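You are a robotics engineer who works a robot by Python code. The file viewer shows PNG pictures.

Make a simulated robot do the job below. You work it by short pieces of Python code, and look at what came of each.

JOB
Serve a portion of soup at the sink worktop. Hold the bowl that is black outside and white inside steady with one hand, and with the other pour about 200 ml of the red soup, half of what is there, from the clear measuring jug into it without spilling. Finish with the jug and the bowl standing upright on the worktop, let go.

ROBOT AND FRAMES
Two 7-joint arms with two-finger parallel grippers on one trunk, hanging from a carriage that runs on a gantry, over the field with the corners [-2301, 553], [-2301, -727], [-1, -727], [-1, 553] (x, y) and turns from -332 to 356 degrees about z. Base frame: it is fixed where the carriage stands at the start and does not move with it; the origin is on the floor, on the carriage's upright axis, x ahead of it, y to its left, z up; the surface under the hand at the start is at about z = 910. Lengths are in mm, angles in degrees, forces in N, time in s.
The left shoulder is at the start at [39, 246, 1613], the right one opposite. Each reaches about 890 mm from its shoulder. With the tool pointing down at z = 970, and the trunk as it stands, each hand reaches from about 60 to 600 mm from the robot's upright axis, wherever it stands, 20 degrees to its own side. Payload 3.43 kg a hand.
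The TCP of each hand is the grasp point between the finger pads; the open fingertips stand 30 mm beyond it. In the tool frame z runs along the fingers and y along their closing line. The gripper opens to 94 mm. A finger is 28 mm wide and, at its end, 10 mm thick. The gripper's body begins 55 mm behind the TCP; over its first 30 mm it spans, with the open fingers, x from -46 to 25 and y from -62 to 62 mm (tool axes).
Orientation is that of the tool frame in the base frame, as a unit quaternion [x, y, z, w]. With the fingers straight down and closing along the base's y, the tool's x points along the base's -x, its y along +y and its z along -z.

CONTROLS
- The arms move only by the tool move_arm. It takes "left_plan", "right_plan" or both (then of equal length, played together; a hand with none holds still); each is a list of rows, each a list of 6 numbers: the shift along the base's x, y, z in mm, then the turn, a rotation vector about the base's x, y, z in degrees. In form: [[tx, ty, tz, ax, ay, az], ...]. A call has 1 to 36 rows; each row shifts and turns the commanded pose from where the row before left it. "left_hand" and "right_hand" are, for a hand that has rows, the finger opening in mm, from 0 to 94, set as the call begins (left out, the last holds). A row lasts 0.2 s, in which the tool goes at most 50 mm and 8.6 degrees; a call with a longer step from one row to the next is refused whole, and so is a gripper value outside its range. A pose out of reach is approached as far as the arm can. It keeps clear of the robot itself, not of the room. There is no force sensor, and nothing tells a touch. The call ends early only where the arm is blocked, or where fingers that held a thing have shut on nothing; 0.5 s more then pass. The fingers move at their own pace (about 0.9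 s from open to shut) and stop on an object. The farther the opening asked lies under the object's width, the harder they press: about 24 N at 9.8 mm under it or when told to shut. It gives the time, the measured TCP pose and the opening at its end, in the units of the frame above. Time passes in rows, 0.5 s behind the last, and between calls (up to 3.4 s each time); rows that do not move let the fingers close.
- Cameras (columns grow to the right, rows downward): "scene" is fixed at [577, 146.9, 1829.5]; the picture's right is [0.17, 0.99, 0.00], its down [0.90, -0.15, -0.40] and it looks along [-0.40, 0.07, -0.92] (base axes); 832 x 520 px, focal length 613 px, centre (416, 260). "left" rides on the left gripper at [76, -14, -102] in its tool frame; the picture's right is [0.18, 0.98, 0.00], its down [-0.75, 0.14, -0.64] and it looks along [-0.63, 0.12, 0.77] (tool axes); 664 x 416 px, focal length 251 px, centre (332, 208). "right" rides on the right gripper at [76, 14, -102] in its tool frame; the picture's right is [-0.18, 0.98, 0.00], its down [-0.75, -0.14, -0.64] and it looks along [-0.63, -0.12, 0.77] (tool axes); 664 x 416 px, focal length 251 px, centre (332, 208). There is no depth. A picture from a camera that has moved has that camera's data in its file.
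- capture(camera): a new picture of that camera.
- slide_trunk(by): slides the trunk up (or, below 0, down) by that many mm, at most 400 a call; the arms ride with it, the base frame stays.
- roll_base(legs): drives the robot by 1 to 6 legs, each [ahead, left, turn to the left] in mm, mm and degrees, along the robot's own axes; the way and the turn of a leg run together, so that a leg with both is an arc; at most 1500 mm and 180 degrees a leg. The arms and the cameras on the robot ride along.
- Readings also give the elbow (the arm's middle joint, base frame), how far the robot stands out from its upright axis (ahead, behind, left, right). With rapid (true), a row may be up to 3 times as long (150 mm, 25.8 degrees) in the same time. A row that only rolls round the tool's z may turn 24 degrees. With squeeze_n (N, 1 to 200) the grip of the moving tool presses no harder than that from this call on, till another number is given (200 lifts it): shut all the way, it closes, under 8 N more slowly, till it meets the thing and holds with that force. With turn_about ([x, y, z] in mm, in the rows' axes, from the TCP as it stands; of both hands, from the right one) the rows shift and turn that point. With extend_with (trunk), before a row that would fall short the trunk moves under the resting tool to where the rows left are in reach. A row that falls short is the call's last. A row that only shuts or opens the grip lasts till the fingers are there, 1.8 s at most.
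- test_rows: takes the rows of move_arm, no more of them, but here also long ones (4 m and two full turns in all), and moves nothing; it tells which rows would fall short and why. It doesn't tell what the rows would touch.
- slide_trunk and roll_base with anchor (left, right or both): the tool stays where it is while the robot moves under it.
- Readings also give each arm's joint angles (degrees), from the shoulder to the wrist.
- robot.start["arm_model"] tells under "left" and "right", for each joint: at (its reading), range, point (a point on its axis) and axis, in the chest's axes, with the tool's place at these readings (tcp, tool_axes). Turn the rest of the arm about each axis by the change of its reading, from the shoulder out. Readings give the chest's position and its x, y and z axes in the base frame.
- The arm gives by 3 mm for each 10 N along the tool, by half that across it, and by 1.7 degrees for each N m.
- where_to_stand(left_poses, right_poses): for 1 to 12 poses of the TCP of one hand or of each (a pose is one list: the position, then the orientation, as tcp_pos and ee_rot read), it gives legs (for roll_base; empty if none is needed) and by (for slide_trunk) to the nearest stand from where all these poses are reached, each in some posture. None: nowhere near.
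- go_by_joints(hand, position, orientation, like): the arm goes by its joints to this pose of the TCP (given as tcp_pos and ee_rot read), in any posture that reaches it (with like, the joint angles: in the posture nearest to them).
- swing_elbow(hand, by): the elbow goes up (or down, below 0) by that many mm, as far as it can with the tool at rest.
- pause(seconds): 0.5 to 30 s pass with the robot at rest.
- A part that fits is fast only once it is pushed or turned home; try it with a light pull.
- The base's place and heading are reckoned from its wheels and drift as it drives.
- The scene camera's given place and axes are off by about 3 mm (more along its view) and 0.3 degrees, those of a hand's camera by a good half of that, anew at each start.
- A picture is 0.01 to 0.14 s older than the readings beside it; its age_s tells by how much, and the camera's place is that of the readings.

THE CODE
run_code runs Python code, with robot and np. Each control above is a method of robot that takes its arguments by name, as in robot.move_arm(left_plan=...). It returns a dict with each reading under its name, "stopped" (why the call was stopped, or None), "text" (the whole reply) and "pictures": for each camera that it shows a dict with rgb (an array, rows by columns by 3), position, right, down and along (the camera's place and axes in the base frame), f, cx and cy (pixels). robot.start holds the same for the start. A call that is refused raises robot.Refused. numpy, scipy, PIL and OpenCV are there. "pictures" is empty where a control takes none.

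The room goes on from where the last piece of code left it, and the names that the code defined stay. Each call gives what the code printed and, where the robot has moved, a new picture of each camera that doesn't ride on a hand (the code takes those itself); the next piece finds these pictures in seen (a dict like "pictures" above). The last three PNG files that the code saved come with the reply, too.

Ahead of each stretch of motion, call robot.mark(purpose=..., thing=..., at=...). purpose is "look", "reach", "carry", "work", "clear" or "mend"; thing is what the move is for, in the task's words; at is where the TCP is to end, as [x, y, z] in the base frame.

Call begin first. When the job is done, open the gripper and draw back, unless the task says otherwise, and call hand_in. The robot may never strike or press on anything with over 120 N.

Request:
begin()

```text
The code runs in /workdir/runs/start0.
time_s: 0.0
left_tcp_pos: [283.7, 367.6, 1234.5]
left_ee_rot: [0.0, 1.0, 0.0, 0.0]
left_opening: 94.0
left_joint angles: [-48.1, 115.7, 10.8, 133.0, -48.4, -12.2, 141.9]
left_elbow: [172.4, 551.5, 1692.9]
right_tcp_pos: [462.6, 32.8, 1240.0]
right_ee_rot: [0.0, 1.0, 0.0, 0.0]
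right_opening: 94.2
right_joint angles: [22.4, -9.6, -37.4, 89.7, 15.5, -114.0, 23.8]
right_elbow: [185.2, -171.0, 1317.2]
trunk travel left (down, up): [-766.0, 15.0]
robot x, y, heading: [0.1, 2.2, 0.1]
stands out: [514.0, 94.0, 633.0, 312.0]
chest position: [-1.2, -1.2, 1613.6]
chest axes: [[1.0, 0.0, 0.0], [0.0, 1.0, 0.0], [0.0, 0.0, 1.0]]
at 0 s; pictures: scene
```

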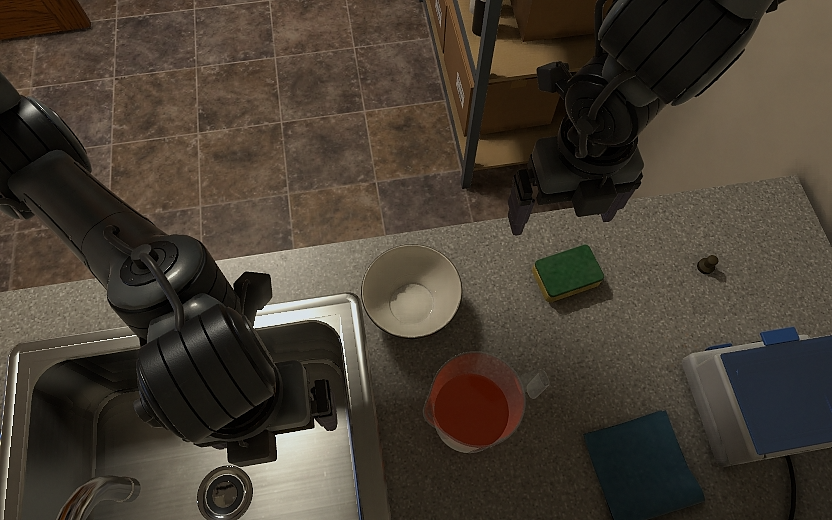

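```python
from PIL import Image
import cv2, json
print(robot.start.keys())
print(robot.start['arm_model'])
S=robot.start['pictures']['scene']
print({k:v for k,v in S.items() if k!='rgb'})
L=robot.capture(camera='left')['pictures']['left']
R=robot.capture(camera='right')['pictures']['right']
def sv(p,name,box=None,k=2):
    im=Image.fromarray(np.asarray(p['rgb']).astype(np.uint8))
    if box: im=im.crop(box)
    im.resize((int(im.width*k),int(im.height*k)),Image.BICUBIC).save(name)
sv(S,'s.png',(340,220,580,480),4)
sv(L,'l.png');sv(R,'r.png')
for p in (L,R): print({k:v for k,v in p.items() if k!='rgb'})
```

```text
dict_keys(['stopped', 'text', 'time_s', 'left_tcp_pos', 'left_ee_rot', 'left_opening', 'left_joint angles', 'left_elbow', 'right_tcp_pos', 'right_ee_rot', 'right_opening', 'right_joint angles', 'right_elbow', 'trunk travel left (down, up)', 'robot x, y, heading', 'stands out', 'chest position', 'chest axes', 'pictures', 'arm_model'])
{'left': {'at': [-48.11, 115.67, 10.79, 133.05, -48.36, -12.17, 141.88], 'range': [[-66.0, 170.0], [-23.0, 147.0], [-147.0, 147.0], [2.0, 144.0], [-84.0, 84.0], [-115.0, 115.0], [-172.0, 172.0]], 'point': [[40.0, 173.2, 0.0], [40.0, 246.2, 0.0], [72.8, 337.8, 29.4], [173.7, 549.0, 78.7], [297.1, 377.0, -111.7], [284.1, 366.8, -188.1], [284.1, 366.8, -243.1]], 'axis': [[0.0, -1.0, 0.0], [0.6678, 0.0, -0.7444], [-0.3225, -0.9013, -0.2893], [-0.5341, 0.4255, -0.7306], [-0.7691, -0.6033, 0.2108], [-0.6172, 0.7868, -0.0001], [0.0, 0.0001, 1.0]], 'slides': [False, False, False, False, False, False, False], 'tcp': [284.1, 366.8, -378.1], 'tool_axes': [[-1.0, 0.0001, 0.0], [0.0001, 1.0, -0.0001], [0.0, -0.0001, -1.0]]}, 'right': {'at': [22.35, -9.59, -37.45, 89.73, 15.55, -113.97, 23.79], 'range': [[-66.0, 170.0], [-23.0, 147.0], [-147.0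, 147.0], [2.0, 144.0], [-84.0, 84.0], [-115.0, 115.0], [-172.0, 172.0]], 'point': [[40.0, -173.2, 0.0], [40.0, -246.2, 0.0], [78.1, -229.2, -92.7], [188.8, -171.0, -296.6], [397.8, 4.1, -214.4], [463.2, 32.9, -182.6], [463.2, 32.9, -237.6]], 'axis': [[0.0, -1.0, 0.0], [-0.9249, 0.0, -0.3803], [0.375, 0.1667, -0.9119], [0.6126, -0.7828, 0.1089], [0.3718, 0.1639, -0.9138], [0.4033, -0.9151, 0.0], [0.0, 0.0, -1.0]], 'slides': [False, False, False, False, False, False, False], 'tcp': [463.2, 32.9, -372.6], 'tool_axes': [[-1.0, 0.0001, 0.0], [0.0001, 1.0, 0.0], [0.0, 0.0, -1.0]]}}
{'position': array([ 577. ,  146.9, 1829.5]), 'right': array([0.1669, 0.986 , 0.    ]), 'down': array([ 0.9022, -0.1528, -0.4033]), 'along': array([-0.3977,  0.0673, -0.9151]), 'f': 612.8, 'cx': 416.0, 'cy': 260.0, 'age_s': 0.026}
{'position': array([ 205.9,  352.2, 1338.7]), 'right': array([-1.836e-01,  9.830e-01,  3.000e-04]), 'down': array([0.7544, 0.1407, 0.6411]), 'along': array([ 0.6301,  0.118 , -0.7674]), 'f': 251.0, 'cx': 332.0, 'cy': 208.0, 'age_s': 0.039}
{'position': array([ 386.6,   48.1, 1341.8]), 'right': array([ 1.834e-01,  9.830e-01, -1.000e-04]), 'down': array([ 0.7537, -0.1406,  0.6421]), 'along': array([ 0.6312, -0.1178, -0.7666]), 'f': 251.0, 'cx': 332.0, 'cy': 208.0, 'age_s': 0.018}
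at 0 s; pictures: s.png, l.png, r.png
```

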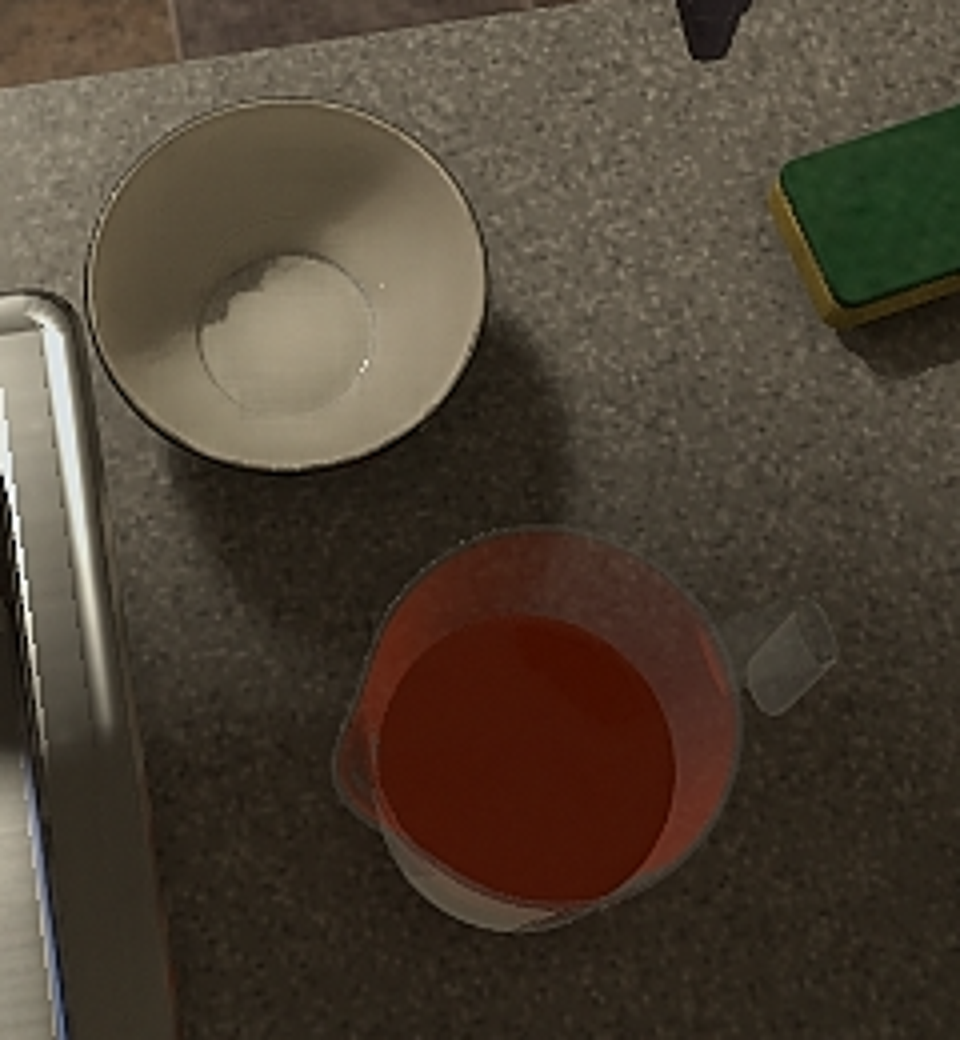

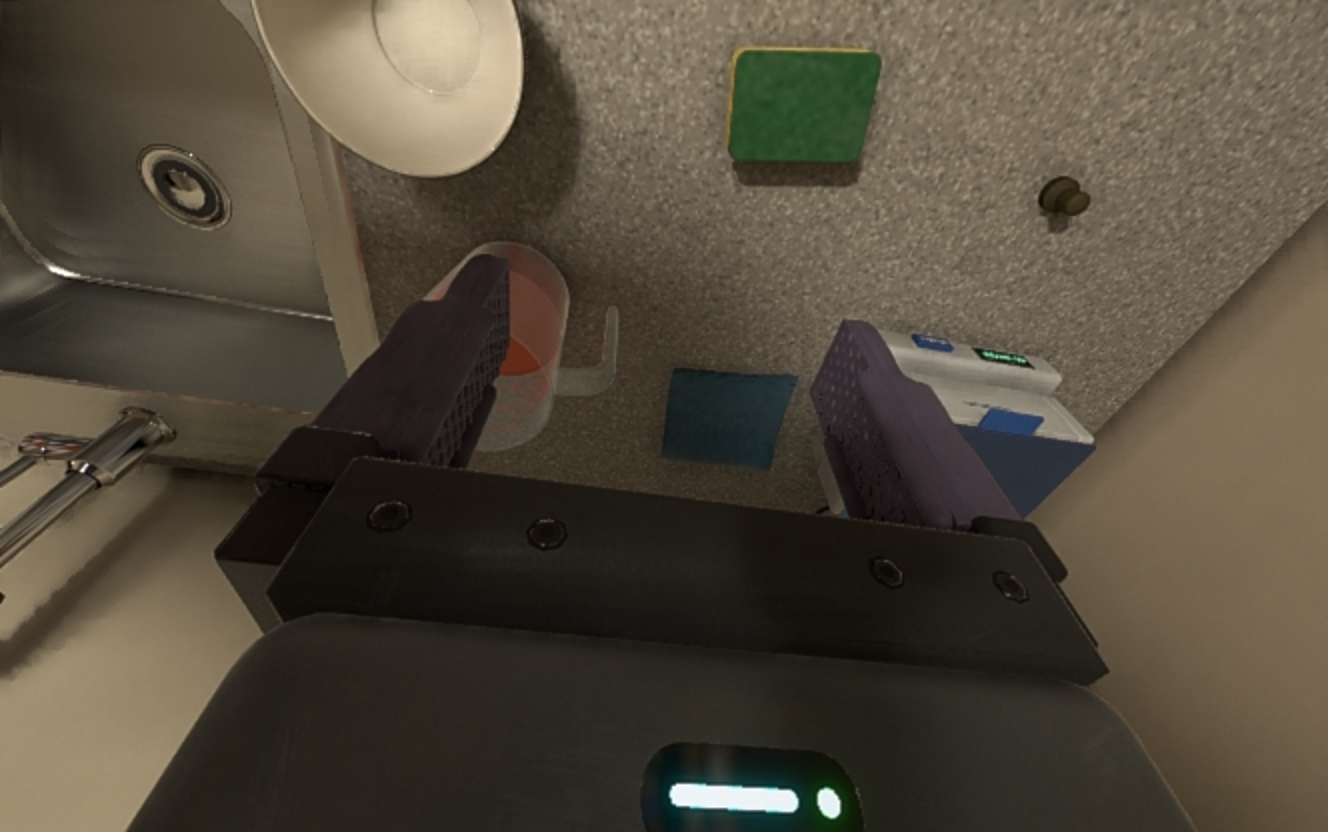

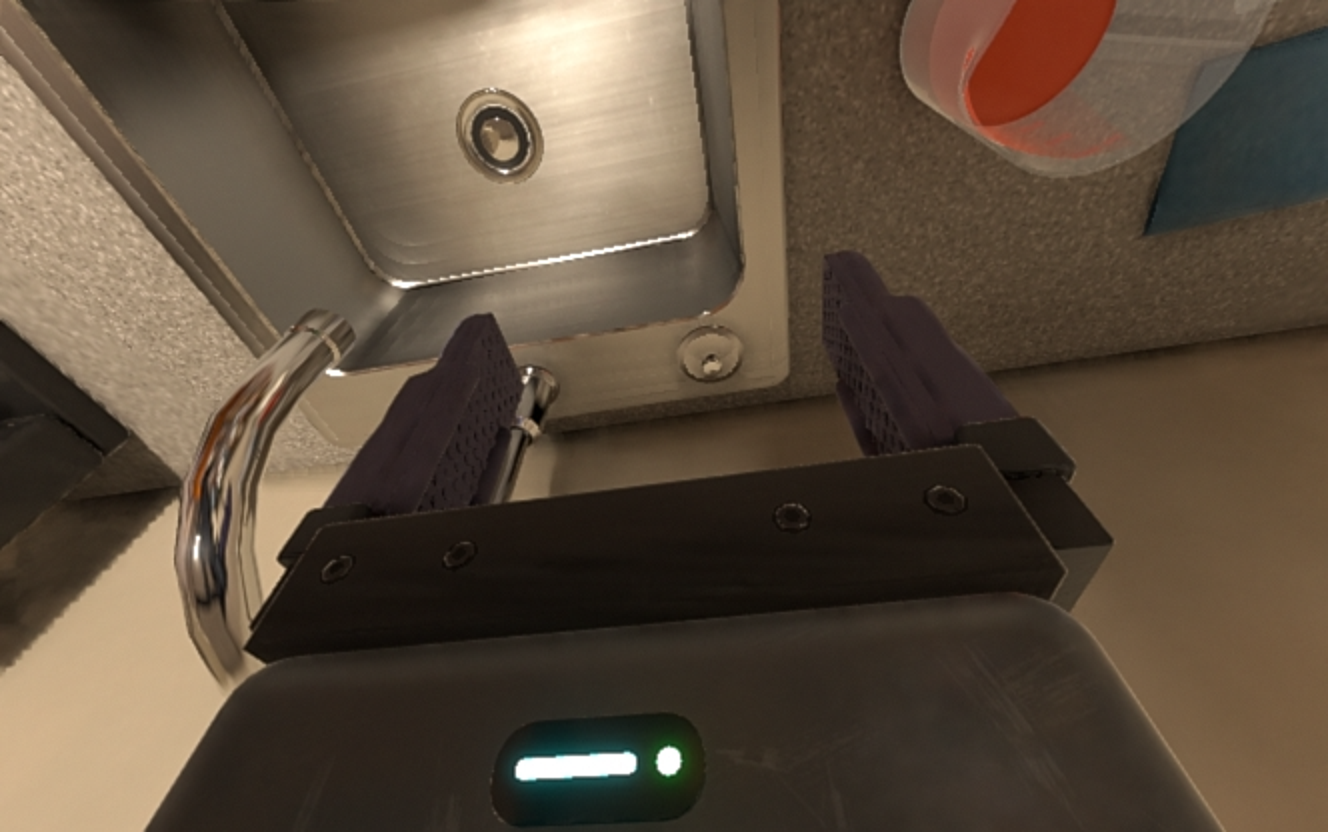

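```python
from scipy.spatial.transform import Rotation as Rot
from scipy.optimize import least_squares
def ray(p,u,v):
    d=p['along']+p['right']*(u-p['cx'])/p['f']+p['down']*(v-p['cy'])/p['f']
    return d/np.linalg.norm(d)
def atz(p,u,v,z):
    d=ray(p,u,v); return p['position']+d*(z-p['position'][2])/d[2]
def proj(p,X):
    X=np.asarray(X,float)-p['position']
    a=X@p['along']
    return np.stack([p['cx']+p['f']*(X@p['right'])/a,p['cy']+p['f']*(X@p['down'])/a],-1)
def tri(obs):
    A=np.zeros((3,3));b=np.zeros(3)
    for p,u,v in obs:
        d=ray(p,u,v);M=np.eye(3)-np.outer(d,d);A+=M;b+=M@p['position']
    X=np.linalg.solve(A,b)
    return X,[np.round(proj(p,X)-[u,v],1) for p,u,v in obs]
def zoom(p,name,box,k=6,gain=1.0,gamma=1.0,curves=(),grid=10):
    im=np.asarray(p['rgb']).astype(float)
    im=np.clip(255*(im*gain/255)**gamma,0,255).astype(np.uint8)
    x0,y0,x1,y1=box
    im=np.array(Image.fromarray(im).crop(box).resize((int((x1-x0)*k),int((y1-y0)*k)),Image.BICUBIC))
    for c in curves:
        q=(proj(p,c)-[x0,y0])*k
        for a in q.reshape(-1,2): cv2.circle(im,(int(round(a[0])),int(round(a[1]))),1,(0,255,255),-1)
    if grid:
        for x in range((x0//grid+1)*grid,x1,grid):
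            cv2.line(im,(int((x-x0)*k),0),(int((x-x0)*k),8),(255,255,0),1);cv2.putText(im,str(x),(int((x-x0)*k)-12,20),0,0.4,(255,255,0))
        for y in range((y0//grid+1)*grid,y1,grid):
            cv2.line(im,(0,int((y-y0)*k)),(8,int((y-y0)*k)),(255,255,0),1);cv2.putText(im,str(y),(10,int((y-y0)*k)+4),0,0.4,(255,255,0))
    Image.fromarray(im).save(name)
zoom(S,'s.png',(410,340,560,465),8,1.5,0.8)
zoom(L,'l.png',(195,110,325,235),8,1.3,0.9)
zoom(R,'r.png',(440,0,664,110),6,1.2,1)
print(atz(S,412,291,980),atz(S,477,399,1040),atz(S,537,385,1040),atz(S,423,413,1040))
print(tri([(S,712,260),(L,538,101)]))
print(tri([(S,585,434),(L,337,184),(R,572,117)]))
print(tri([(S,225,492),(L,92,93),(R,250,68)]))
```

```text
[256.31607863 195.14950625 980.        ] [ 438.60933571  249.48390864 1040.        ] [ 433.95061317  329.61490852 1040.        ] [ 444.45363738  178.30993485 1040.        ]
(array([267.1789501 , 678.50138744, 940.96072119]), [array([ 1.8, -1.5]), array([-2.9,  0.1])])
(array([523.68405987, 398.86214612, 941.91497009]), [array([ 3.6, 21.5]), array([-11.2,  20. ]), array([ 24. , -53.7])])
(array([ 467.40300879, -152.40142447,  734.77030205]), [array([3.7, 0.1]), array([-0.2, -0.2]), array([-2.7,  0.2])])
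at 0 s; pictures: s.png, l.png, r.png
```

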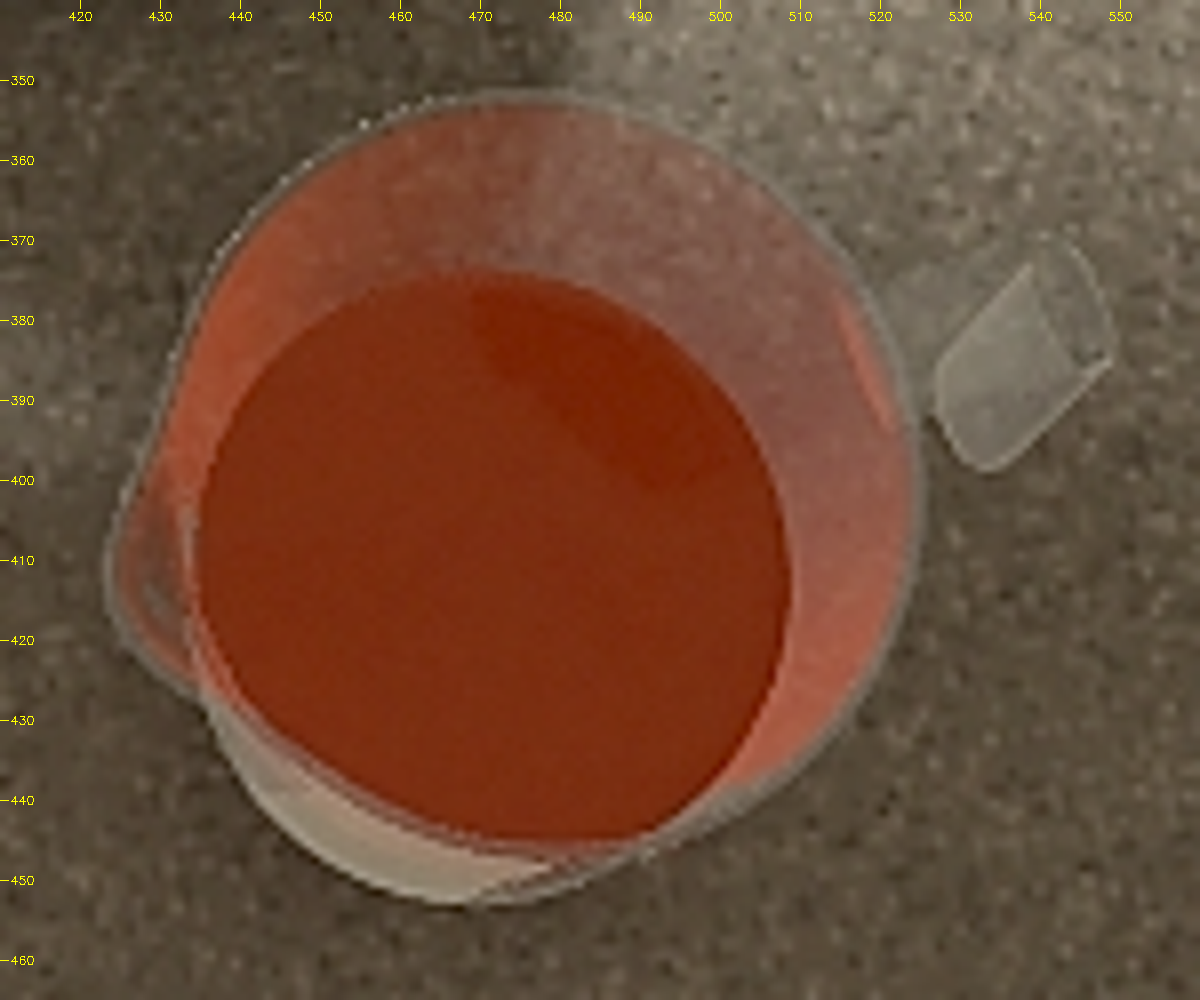

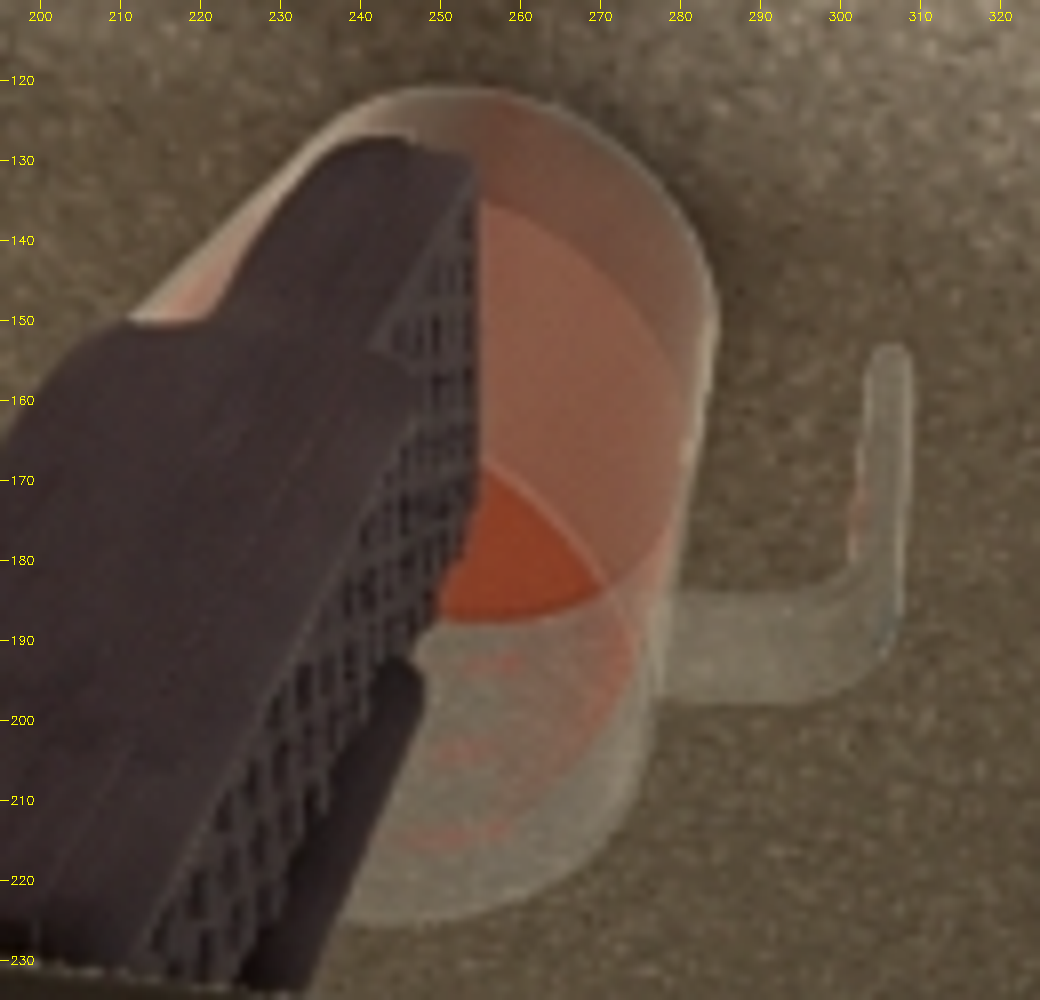

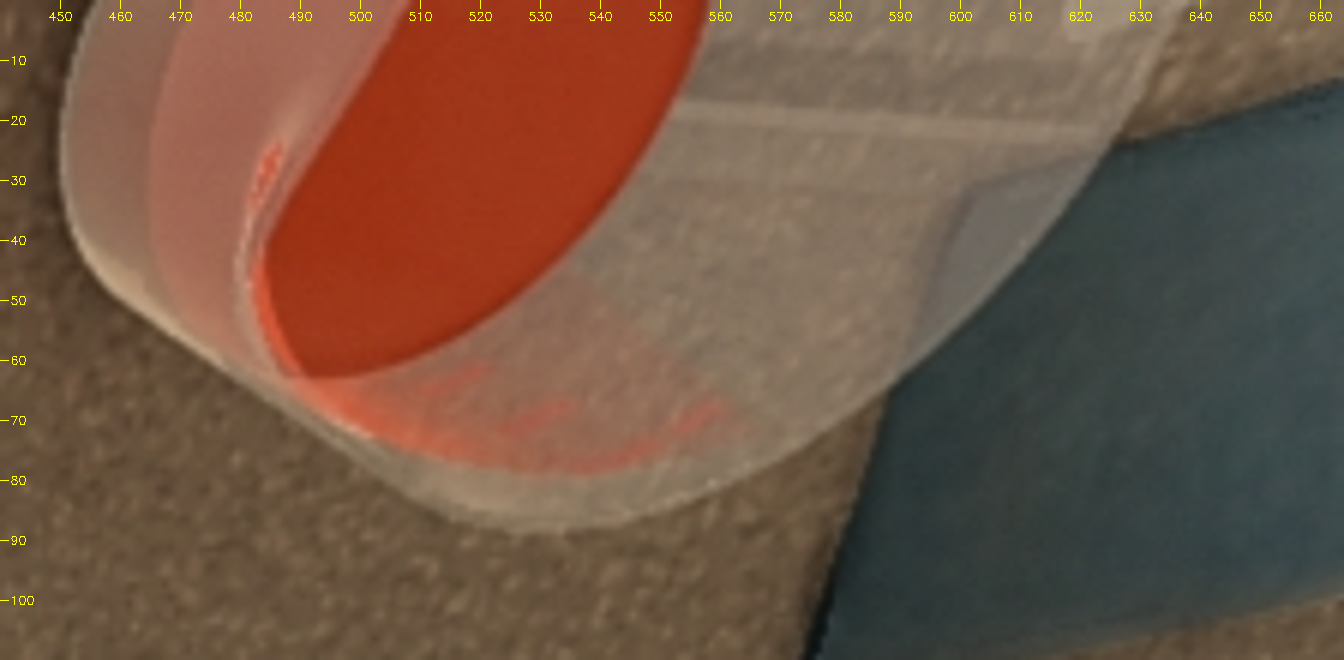

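```python
def circ(c,r,n=180):
    t=np.linspace(0,2*np.pi,n,endpoint=False)
    return np.array(c)+r*np.stack([np.cos(t),np.sin(t),0*t],1)
def fitc(obs,x0,fixz=None):
    def res(x):
        z=x[2] if fixz is None else fixz
        o=[]
        for p,pts in obs:
            for u,v in pts:
                X=atz(p,u,v,z); o.append((np.hypot(*(X[:2]-x[:2]))-x[3])*p['f']/np.linalg.norm(X-p['position']))
        return np.array(o)
    s=least_squares(res,x0); 
    if fixz is not None: s.x[2]=fixz
    return np.round(s.x,1),round(float(np.sqrt(np.mean(s.fun**2))),2)
rimobs=[(S,[(475,351),(490,353.3),(500,358),(512,368),(522,385),(525.5,402),(523,417),(515,431),(503,441),(450,358.5),(440,369.5),(460,353.5)]),
(L,[(244,225.5),(256,224),(266,219.5),(274,209),(276,200),(265,175),(256,167.5)]),
(R,[(532,88.5),(550,85),(570,76),(590,63),(610,43),(625,24),(636,3)])]
soupobs=[(S,[(470,373.5),(485,376.5),(498,386),(506,398),(509,412),(506,426),(500,435.5),(455,376.5),(444,384.5),(437,397),(435,410)]),
(L,[(256,135.5),(266,140),(274,148),(279,158),(279.5,170),(276,179),(270,184.5),(260,187.6),(251,187.6)]),
(R,[(558,2),(553,17),(545,31),(535,42.5),(520,54.5),(505,61),(493,63),(470,1),(465.5,20),(465.5,38),(471,54)])]
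botobs=[(L,[(250,121),(260,122),(270,127),(279,135),(284,145),(240,123.5)]),(R,[(453,2),(450,20),(451,35),(456,46)]),(S,[(437,432),(443,442),(452,449.5),(465,453),(478,452)])]
print('rim',fitc(rimobs,[438,250,1040,60]))
print('soup',fitc(soupobs,[438,250,960,50]))
print('bot',fitc(botobs,[438,250,910,50]))
zoom(S,'s.png',(350,235,475,350),8,1.3,0.9)
zoom(L,'l.png',(115,0,285,110),7,1.0,1.2)
```

```text
rim (array([ 439.9,  250.6, 1055. ,   60.3]), 1.32)
soup (array([439. , 251.3, 966.8,  51.9]), 1.32)
bot (array([438.8, 253.1, 926.3,  55.9]), 1.12)
at 0 s; pictures: s.png, l.png
```

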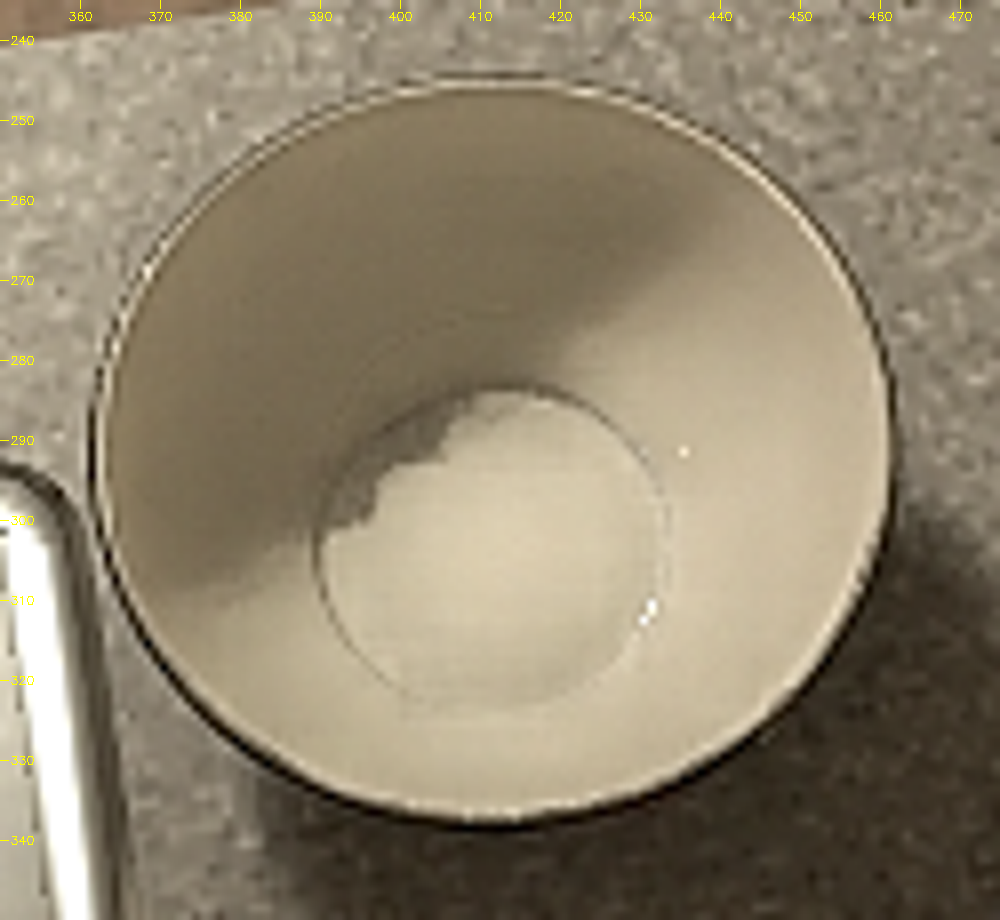

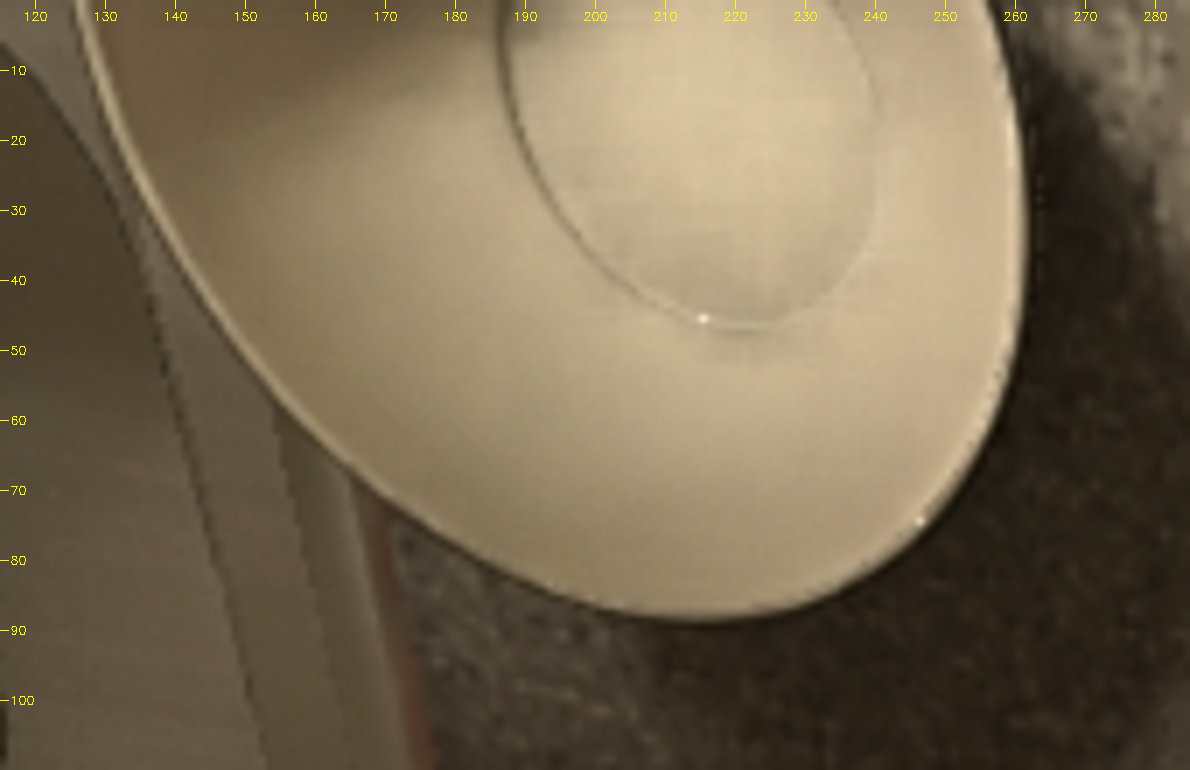

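```python
brim=[(S,[(412,244),(430,247),(445,255),(456,269),(462,290),(458,308),(448,323),(432,334.5),(412,338),(392,334.5),(375,323),(364,306),(361,290),(366,270),(378,255),(394,246.5)]),
(L,[(126,1),(130.5,20),(141,41),(155,58),(170,71.5),(190,83.5),(215,89),(235,85),(250,73),(259,55),(262,33),(260,15),(257,1)])]
bflo=[(S,[(412,283.3),(425,286.5),(433.5,300),(430,315),(412,324),(396,318),(389.5,303),(397,289)]),
(L,[(186.5,3),(189,20),(198,35),(210,44),(222,47),(234,41.5),(240,28),(240,13),(234,1)])]
print(fitc(brim,[256,195,980,70]),fitc(bflo,[256,195,920,30]))
print('rim S/L',fitc(rimobs[:2],[438,250,1040,60]),'L/R',fitc(rimobs[1:],[438,250,1040,60]),'S/R',fitc(rimobs[::2],[438,250,1040,60]))
print('soup S/L',fitc(soupobs[:2],[438,250,1040,60]),'L/R',fitc(soupobs[1:],[438,250,1040,60]),'S/R',fitc(soupobs[::2],[438,250,1040,60]))
print('bot',fitc(botobs,[438,250,910,50],912))
print('spout',tri([(S,423,414),(R,479.5,48)]),atz(S,423,414,1055))
print('handle bottom',tri([(S,531,392),(L,306,155)]))
print('handle top outer',tri([(S,546,377),(L,306,189)]))
print('handle top near corner',tri([(S,541.5,369.5),(L,303,182)]))
print('cloth',tri([(S,585,434),(L,337,184),(R,602,31)]))
print('cloth',tri([(S,665,409),(L,398.5,187.5)]))
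print('cloth',tri([(L,331.5,228.5),(R,572,117)]))
cs=[circ([439.9,250.6,1055],60.3),circ([439,251.3,966.8],51.9),circ([439,251.3,912],52)]
zoom(S,'s.png',(410,340,560,465),8,1.5,0.8,cs)
zoom(L,'l.png',(195,110,325,235),8,1.3,0.9,cs)
zoom(R,'r.png',(440,0,664,110),6,1.2,1,cs)
```

```text
(array([251.2, 197. , 971.2,  76.5]), 1.23) (array([251.8, 196.8, 910.2,  35.4]), 0.87)
rim S/L (array([ 440.5,  249.7, 1053.7,   61. ]), 1.44) L/R (array([ 441.5,  255. , 1053. ,   59.1]), 0.58) S/R (array([ 439.8,  248.9, 1058.4,   59.1]), 0.56)
soup S/L (array([440.1, 249.8, 962.6,  52.9]), 1.28) L/R (array([439.4, 253.9, 965.3,  52.3]), 0.38) S/R (array([439.5, 248.3, 974.3,  50.4]), 0.51)
bot (array([440.9, 252.7, 912. ,  52.1]), 1.25)
spout (array([ 448.68448854,  177.86439723, 1062.5434351 ]), [array([ 0.4, -0.7]), array([-0.9,  1. ])]) [ 448.17793297  177.50322147 1055.        ]
handle bottom (array([423.99455886, 344.45676524, 935.4208468 ]), [array([1.2, 0.1]), array([-0.9, -0.5])])
handle top outer (array([ 425.52090812,  349.89130858, 1033.54023739]), [array([3.6, 0.1]), array([-2.8, -1.4])])
handle top near corner (array([ 414.59313701,  345.34310769, 1033.18913256]), [array([2.6, 0.1]), array([-2. , -1.1])])
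cloth (array([491.5785757 , 413.90394749, 911.15429232]), [array([ 2. , -0.6]), array([-1.1, -0.3]), array([-0.8,  0.2])])
cloth (array([476.59334564, 540.5961693 , 910.87490834]), [array([ 1.9, -0.5]), array([-1.3, -0.5])])
cloth (array([619.28910127, 427.86564886, 909.14231602]), [array([-0.2, -0.8]), array([0.7, 0.8])])
at 0 s; pictures: s.png, l.png, r.png
```

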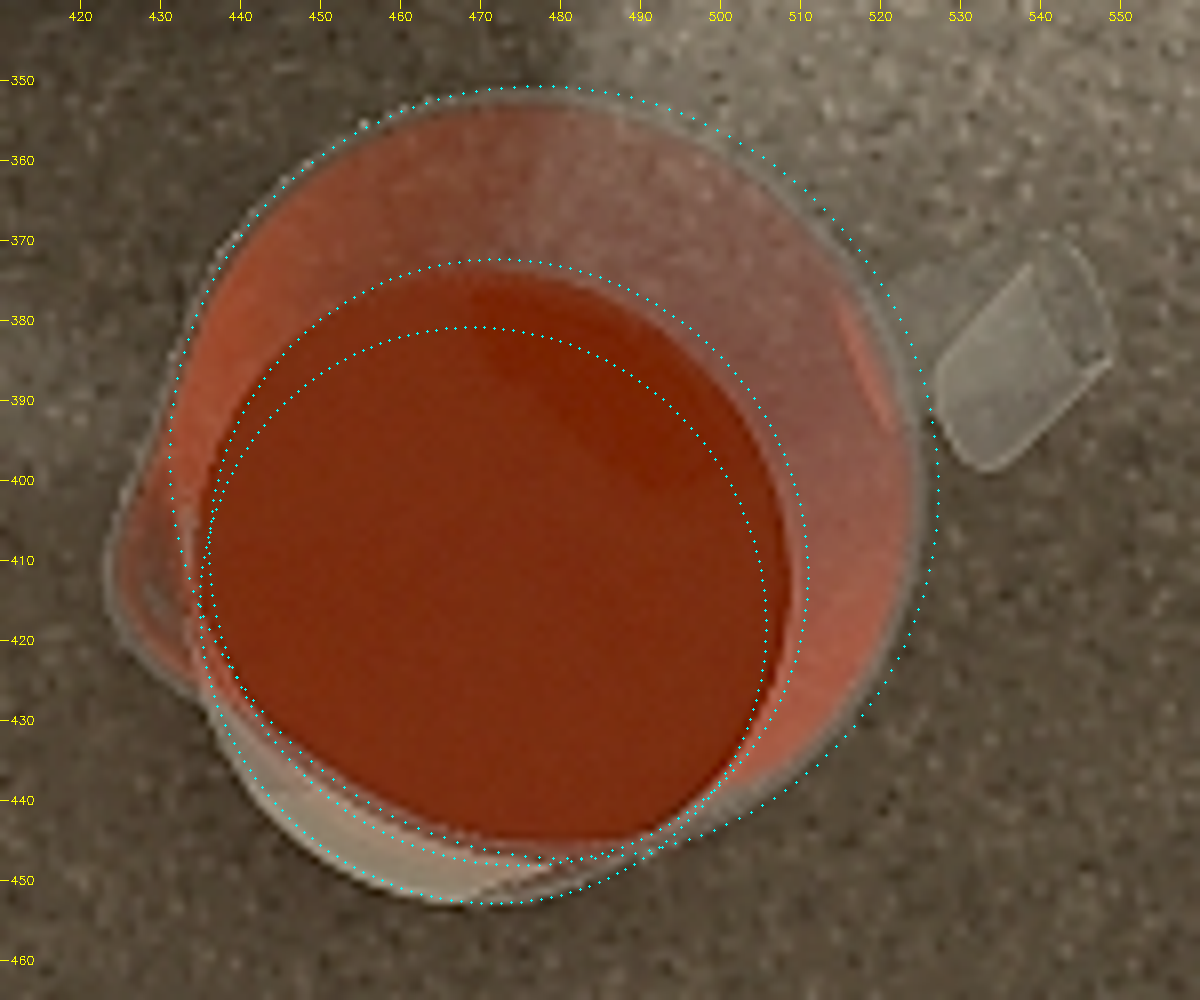

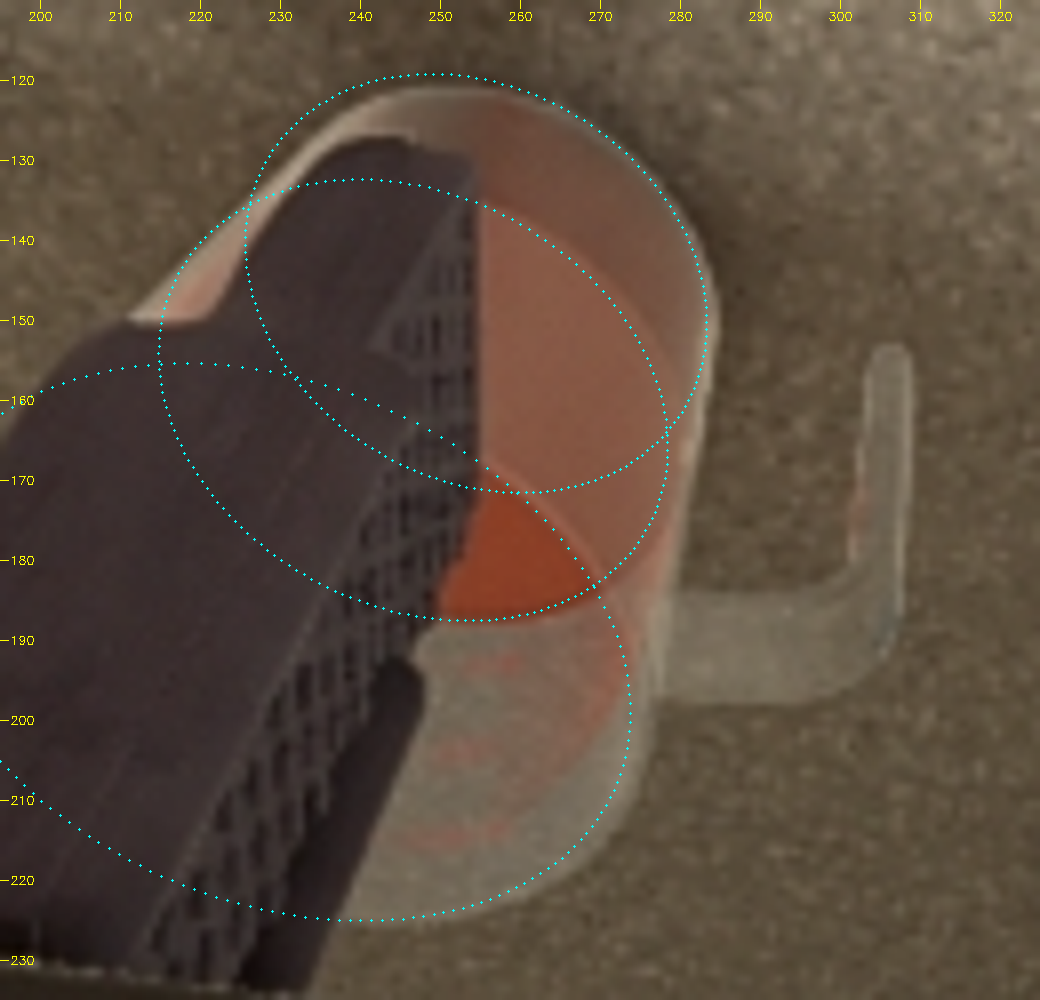

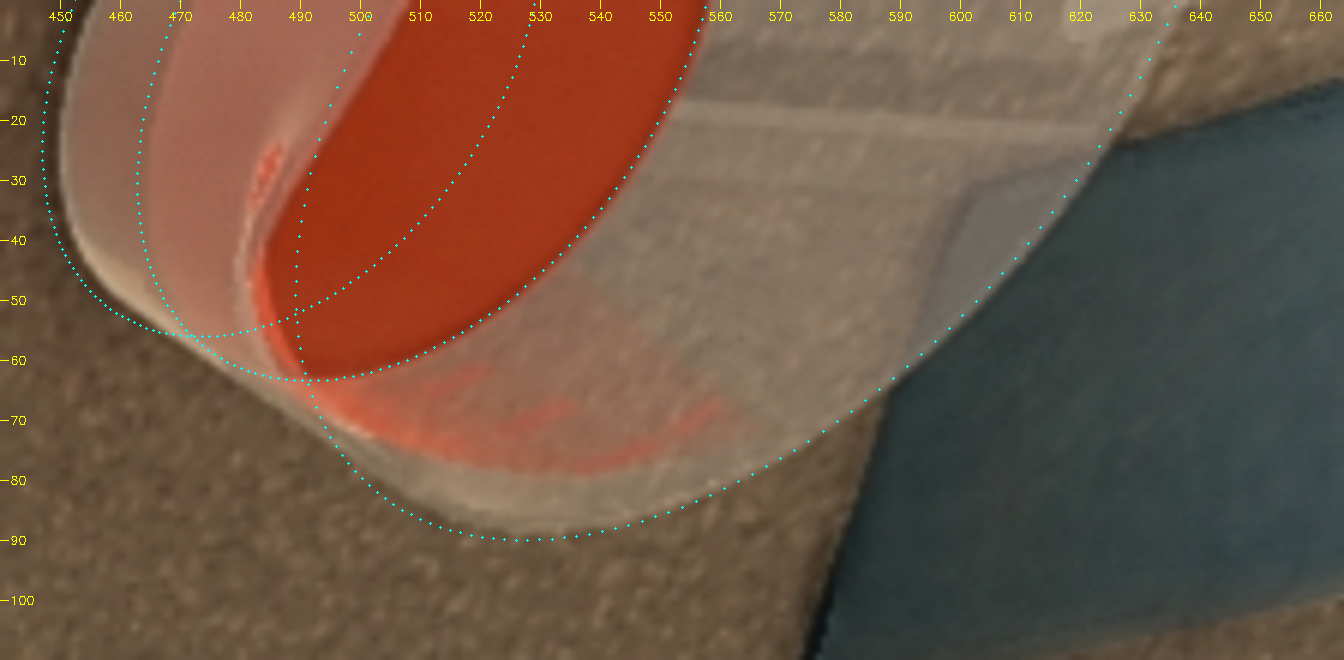

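```python
st=robot.start
def pose(r,h): return np.array(r[h+'_tcp_pos'],float),Rot.from_quat(r[h+'_ee_rot'])
def onplane(p,u,v,P0,n):
    d=ray(p,u,v); return p['position']+d*((P0-p['position'])@n)/(d@n)
P,Q=pose(st,'left')
cs=[]
for y in (-47,47):
    for z in (30,0,-30):
        cs.append(P+Q.apply([[x,y,z] for x in np.linspace(-14,14,15)]))
    for x in (-14,14):
        cs.append(P+Q.apply([[x,y,z] for z in np.linspace(-55,30,18)]))
zoom(L,'l.png',(150,115,280,250),7,2.0,0.8,cs)
zoom(L,'l2.png',(390,150,520,280),7,2.0,0.8,cs)
zoom(S,'s.png',(490,40,680,250),5,2.0,0.7,cs)
```

```text
at 0 s; pictures: l.png, l2.png, s.png
```

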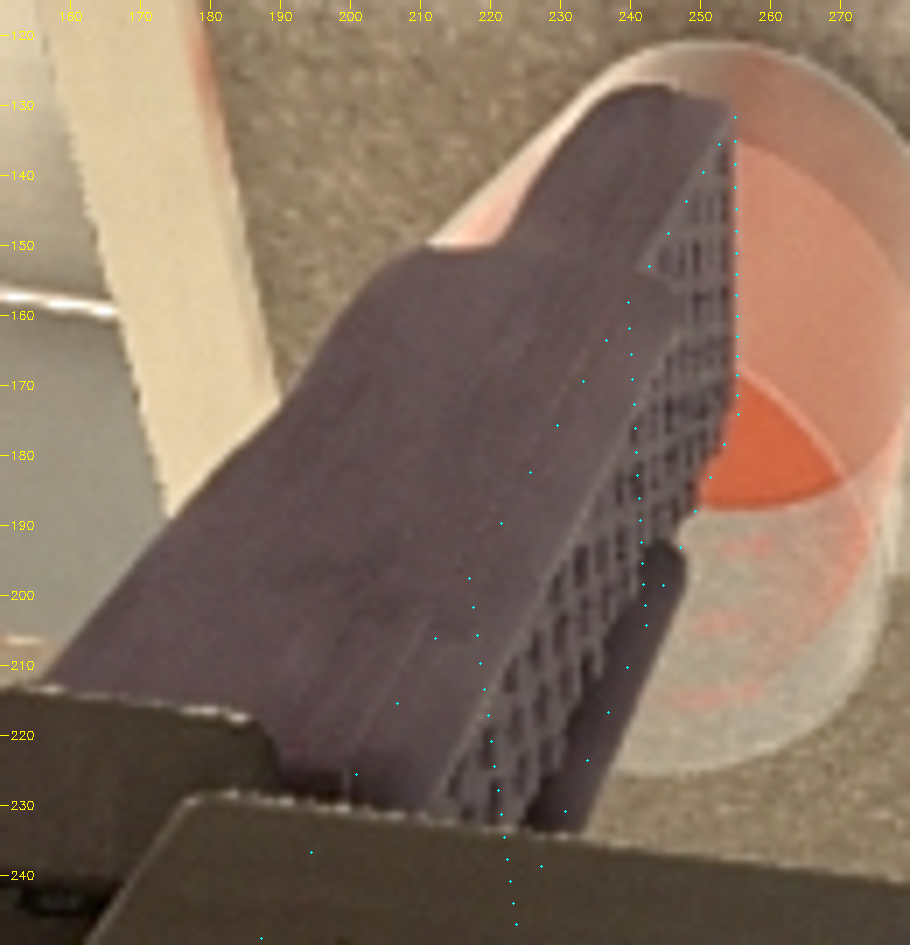

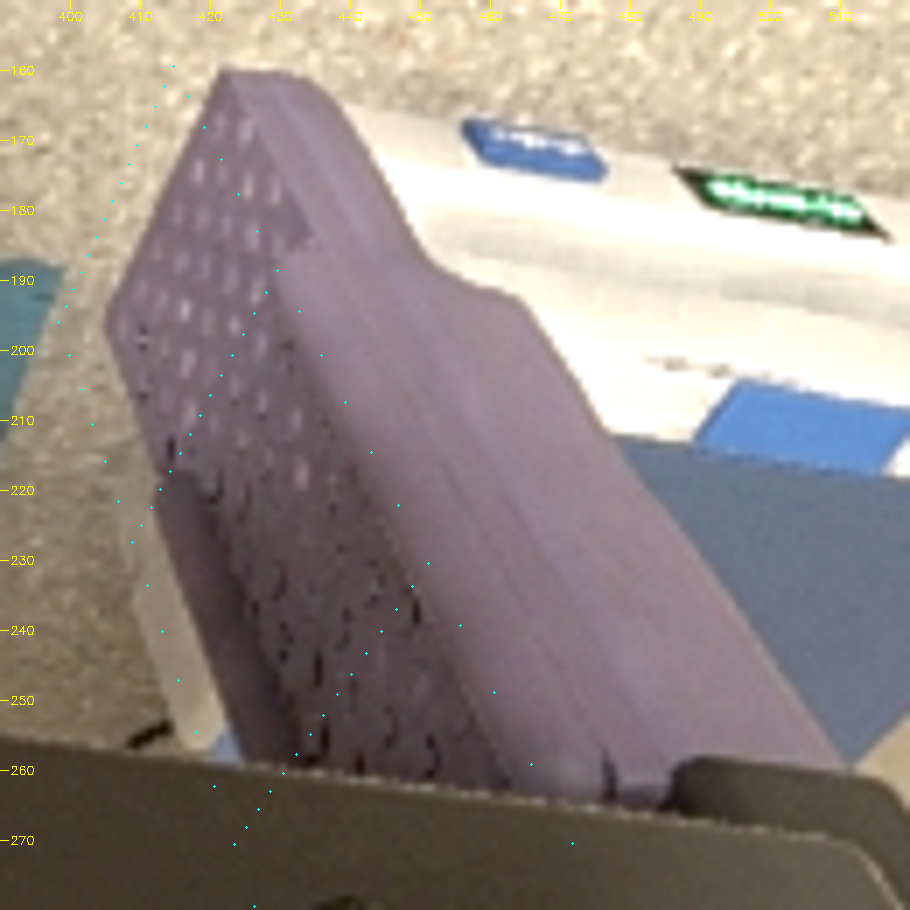

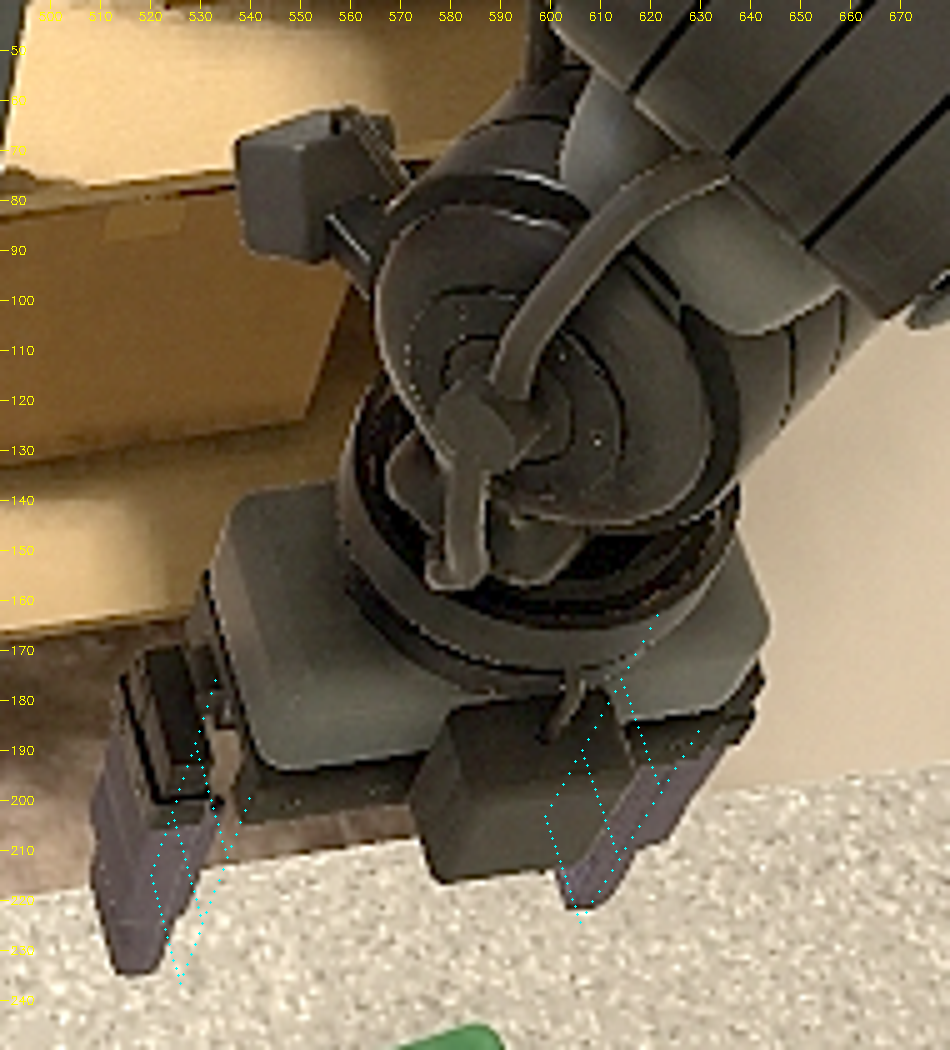

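```python
zoom(S,'s.png',(520,225,832,480),4,1.4,0.8,grid=20)
zoom(L,'l.png',(340,10,580,270),4,1.1,1,grid=20)
PR,QR=pose(st,'right')
cs=[]
for y in (-48.8,48.8):
    cs.append(PR+QR.apply([[x,y,30] for x in np.linspace(-14,14,15)]))
zoom(R,'r.png',(190,110,470,230),5,1.6,0.8,cs)
print('shelf foot',atz(S,467,187,0),'edge',atz(S,470,222,910),atz(S,797,177,910),atz(S,0,293,910))
print('tap',tri([(S,136,487),(R,166,160)]))
```

```text
shelf foot [-459.61650767  500.45727102    0.        ] edge [123.55879418 315.9690353  910.        ] [132.32582445 896.01496744 910.        ] [ 123.13256412 -452.09405817  910.        ]
tap (array([ 483.04782818, -150.64947207, 1105.51471453]), [array([1.4, 0.8]), array([-2. , -0.3])])
at 0 s; pictures: s.png, l.png, r.png
```

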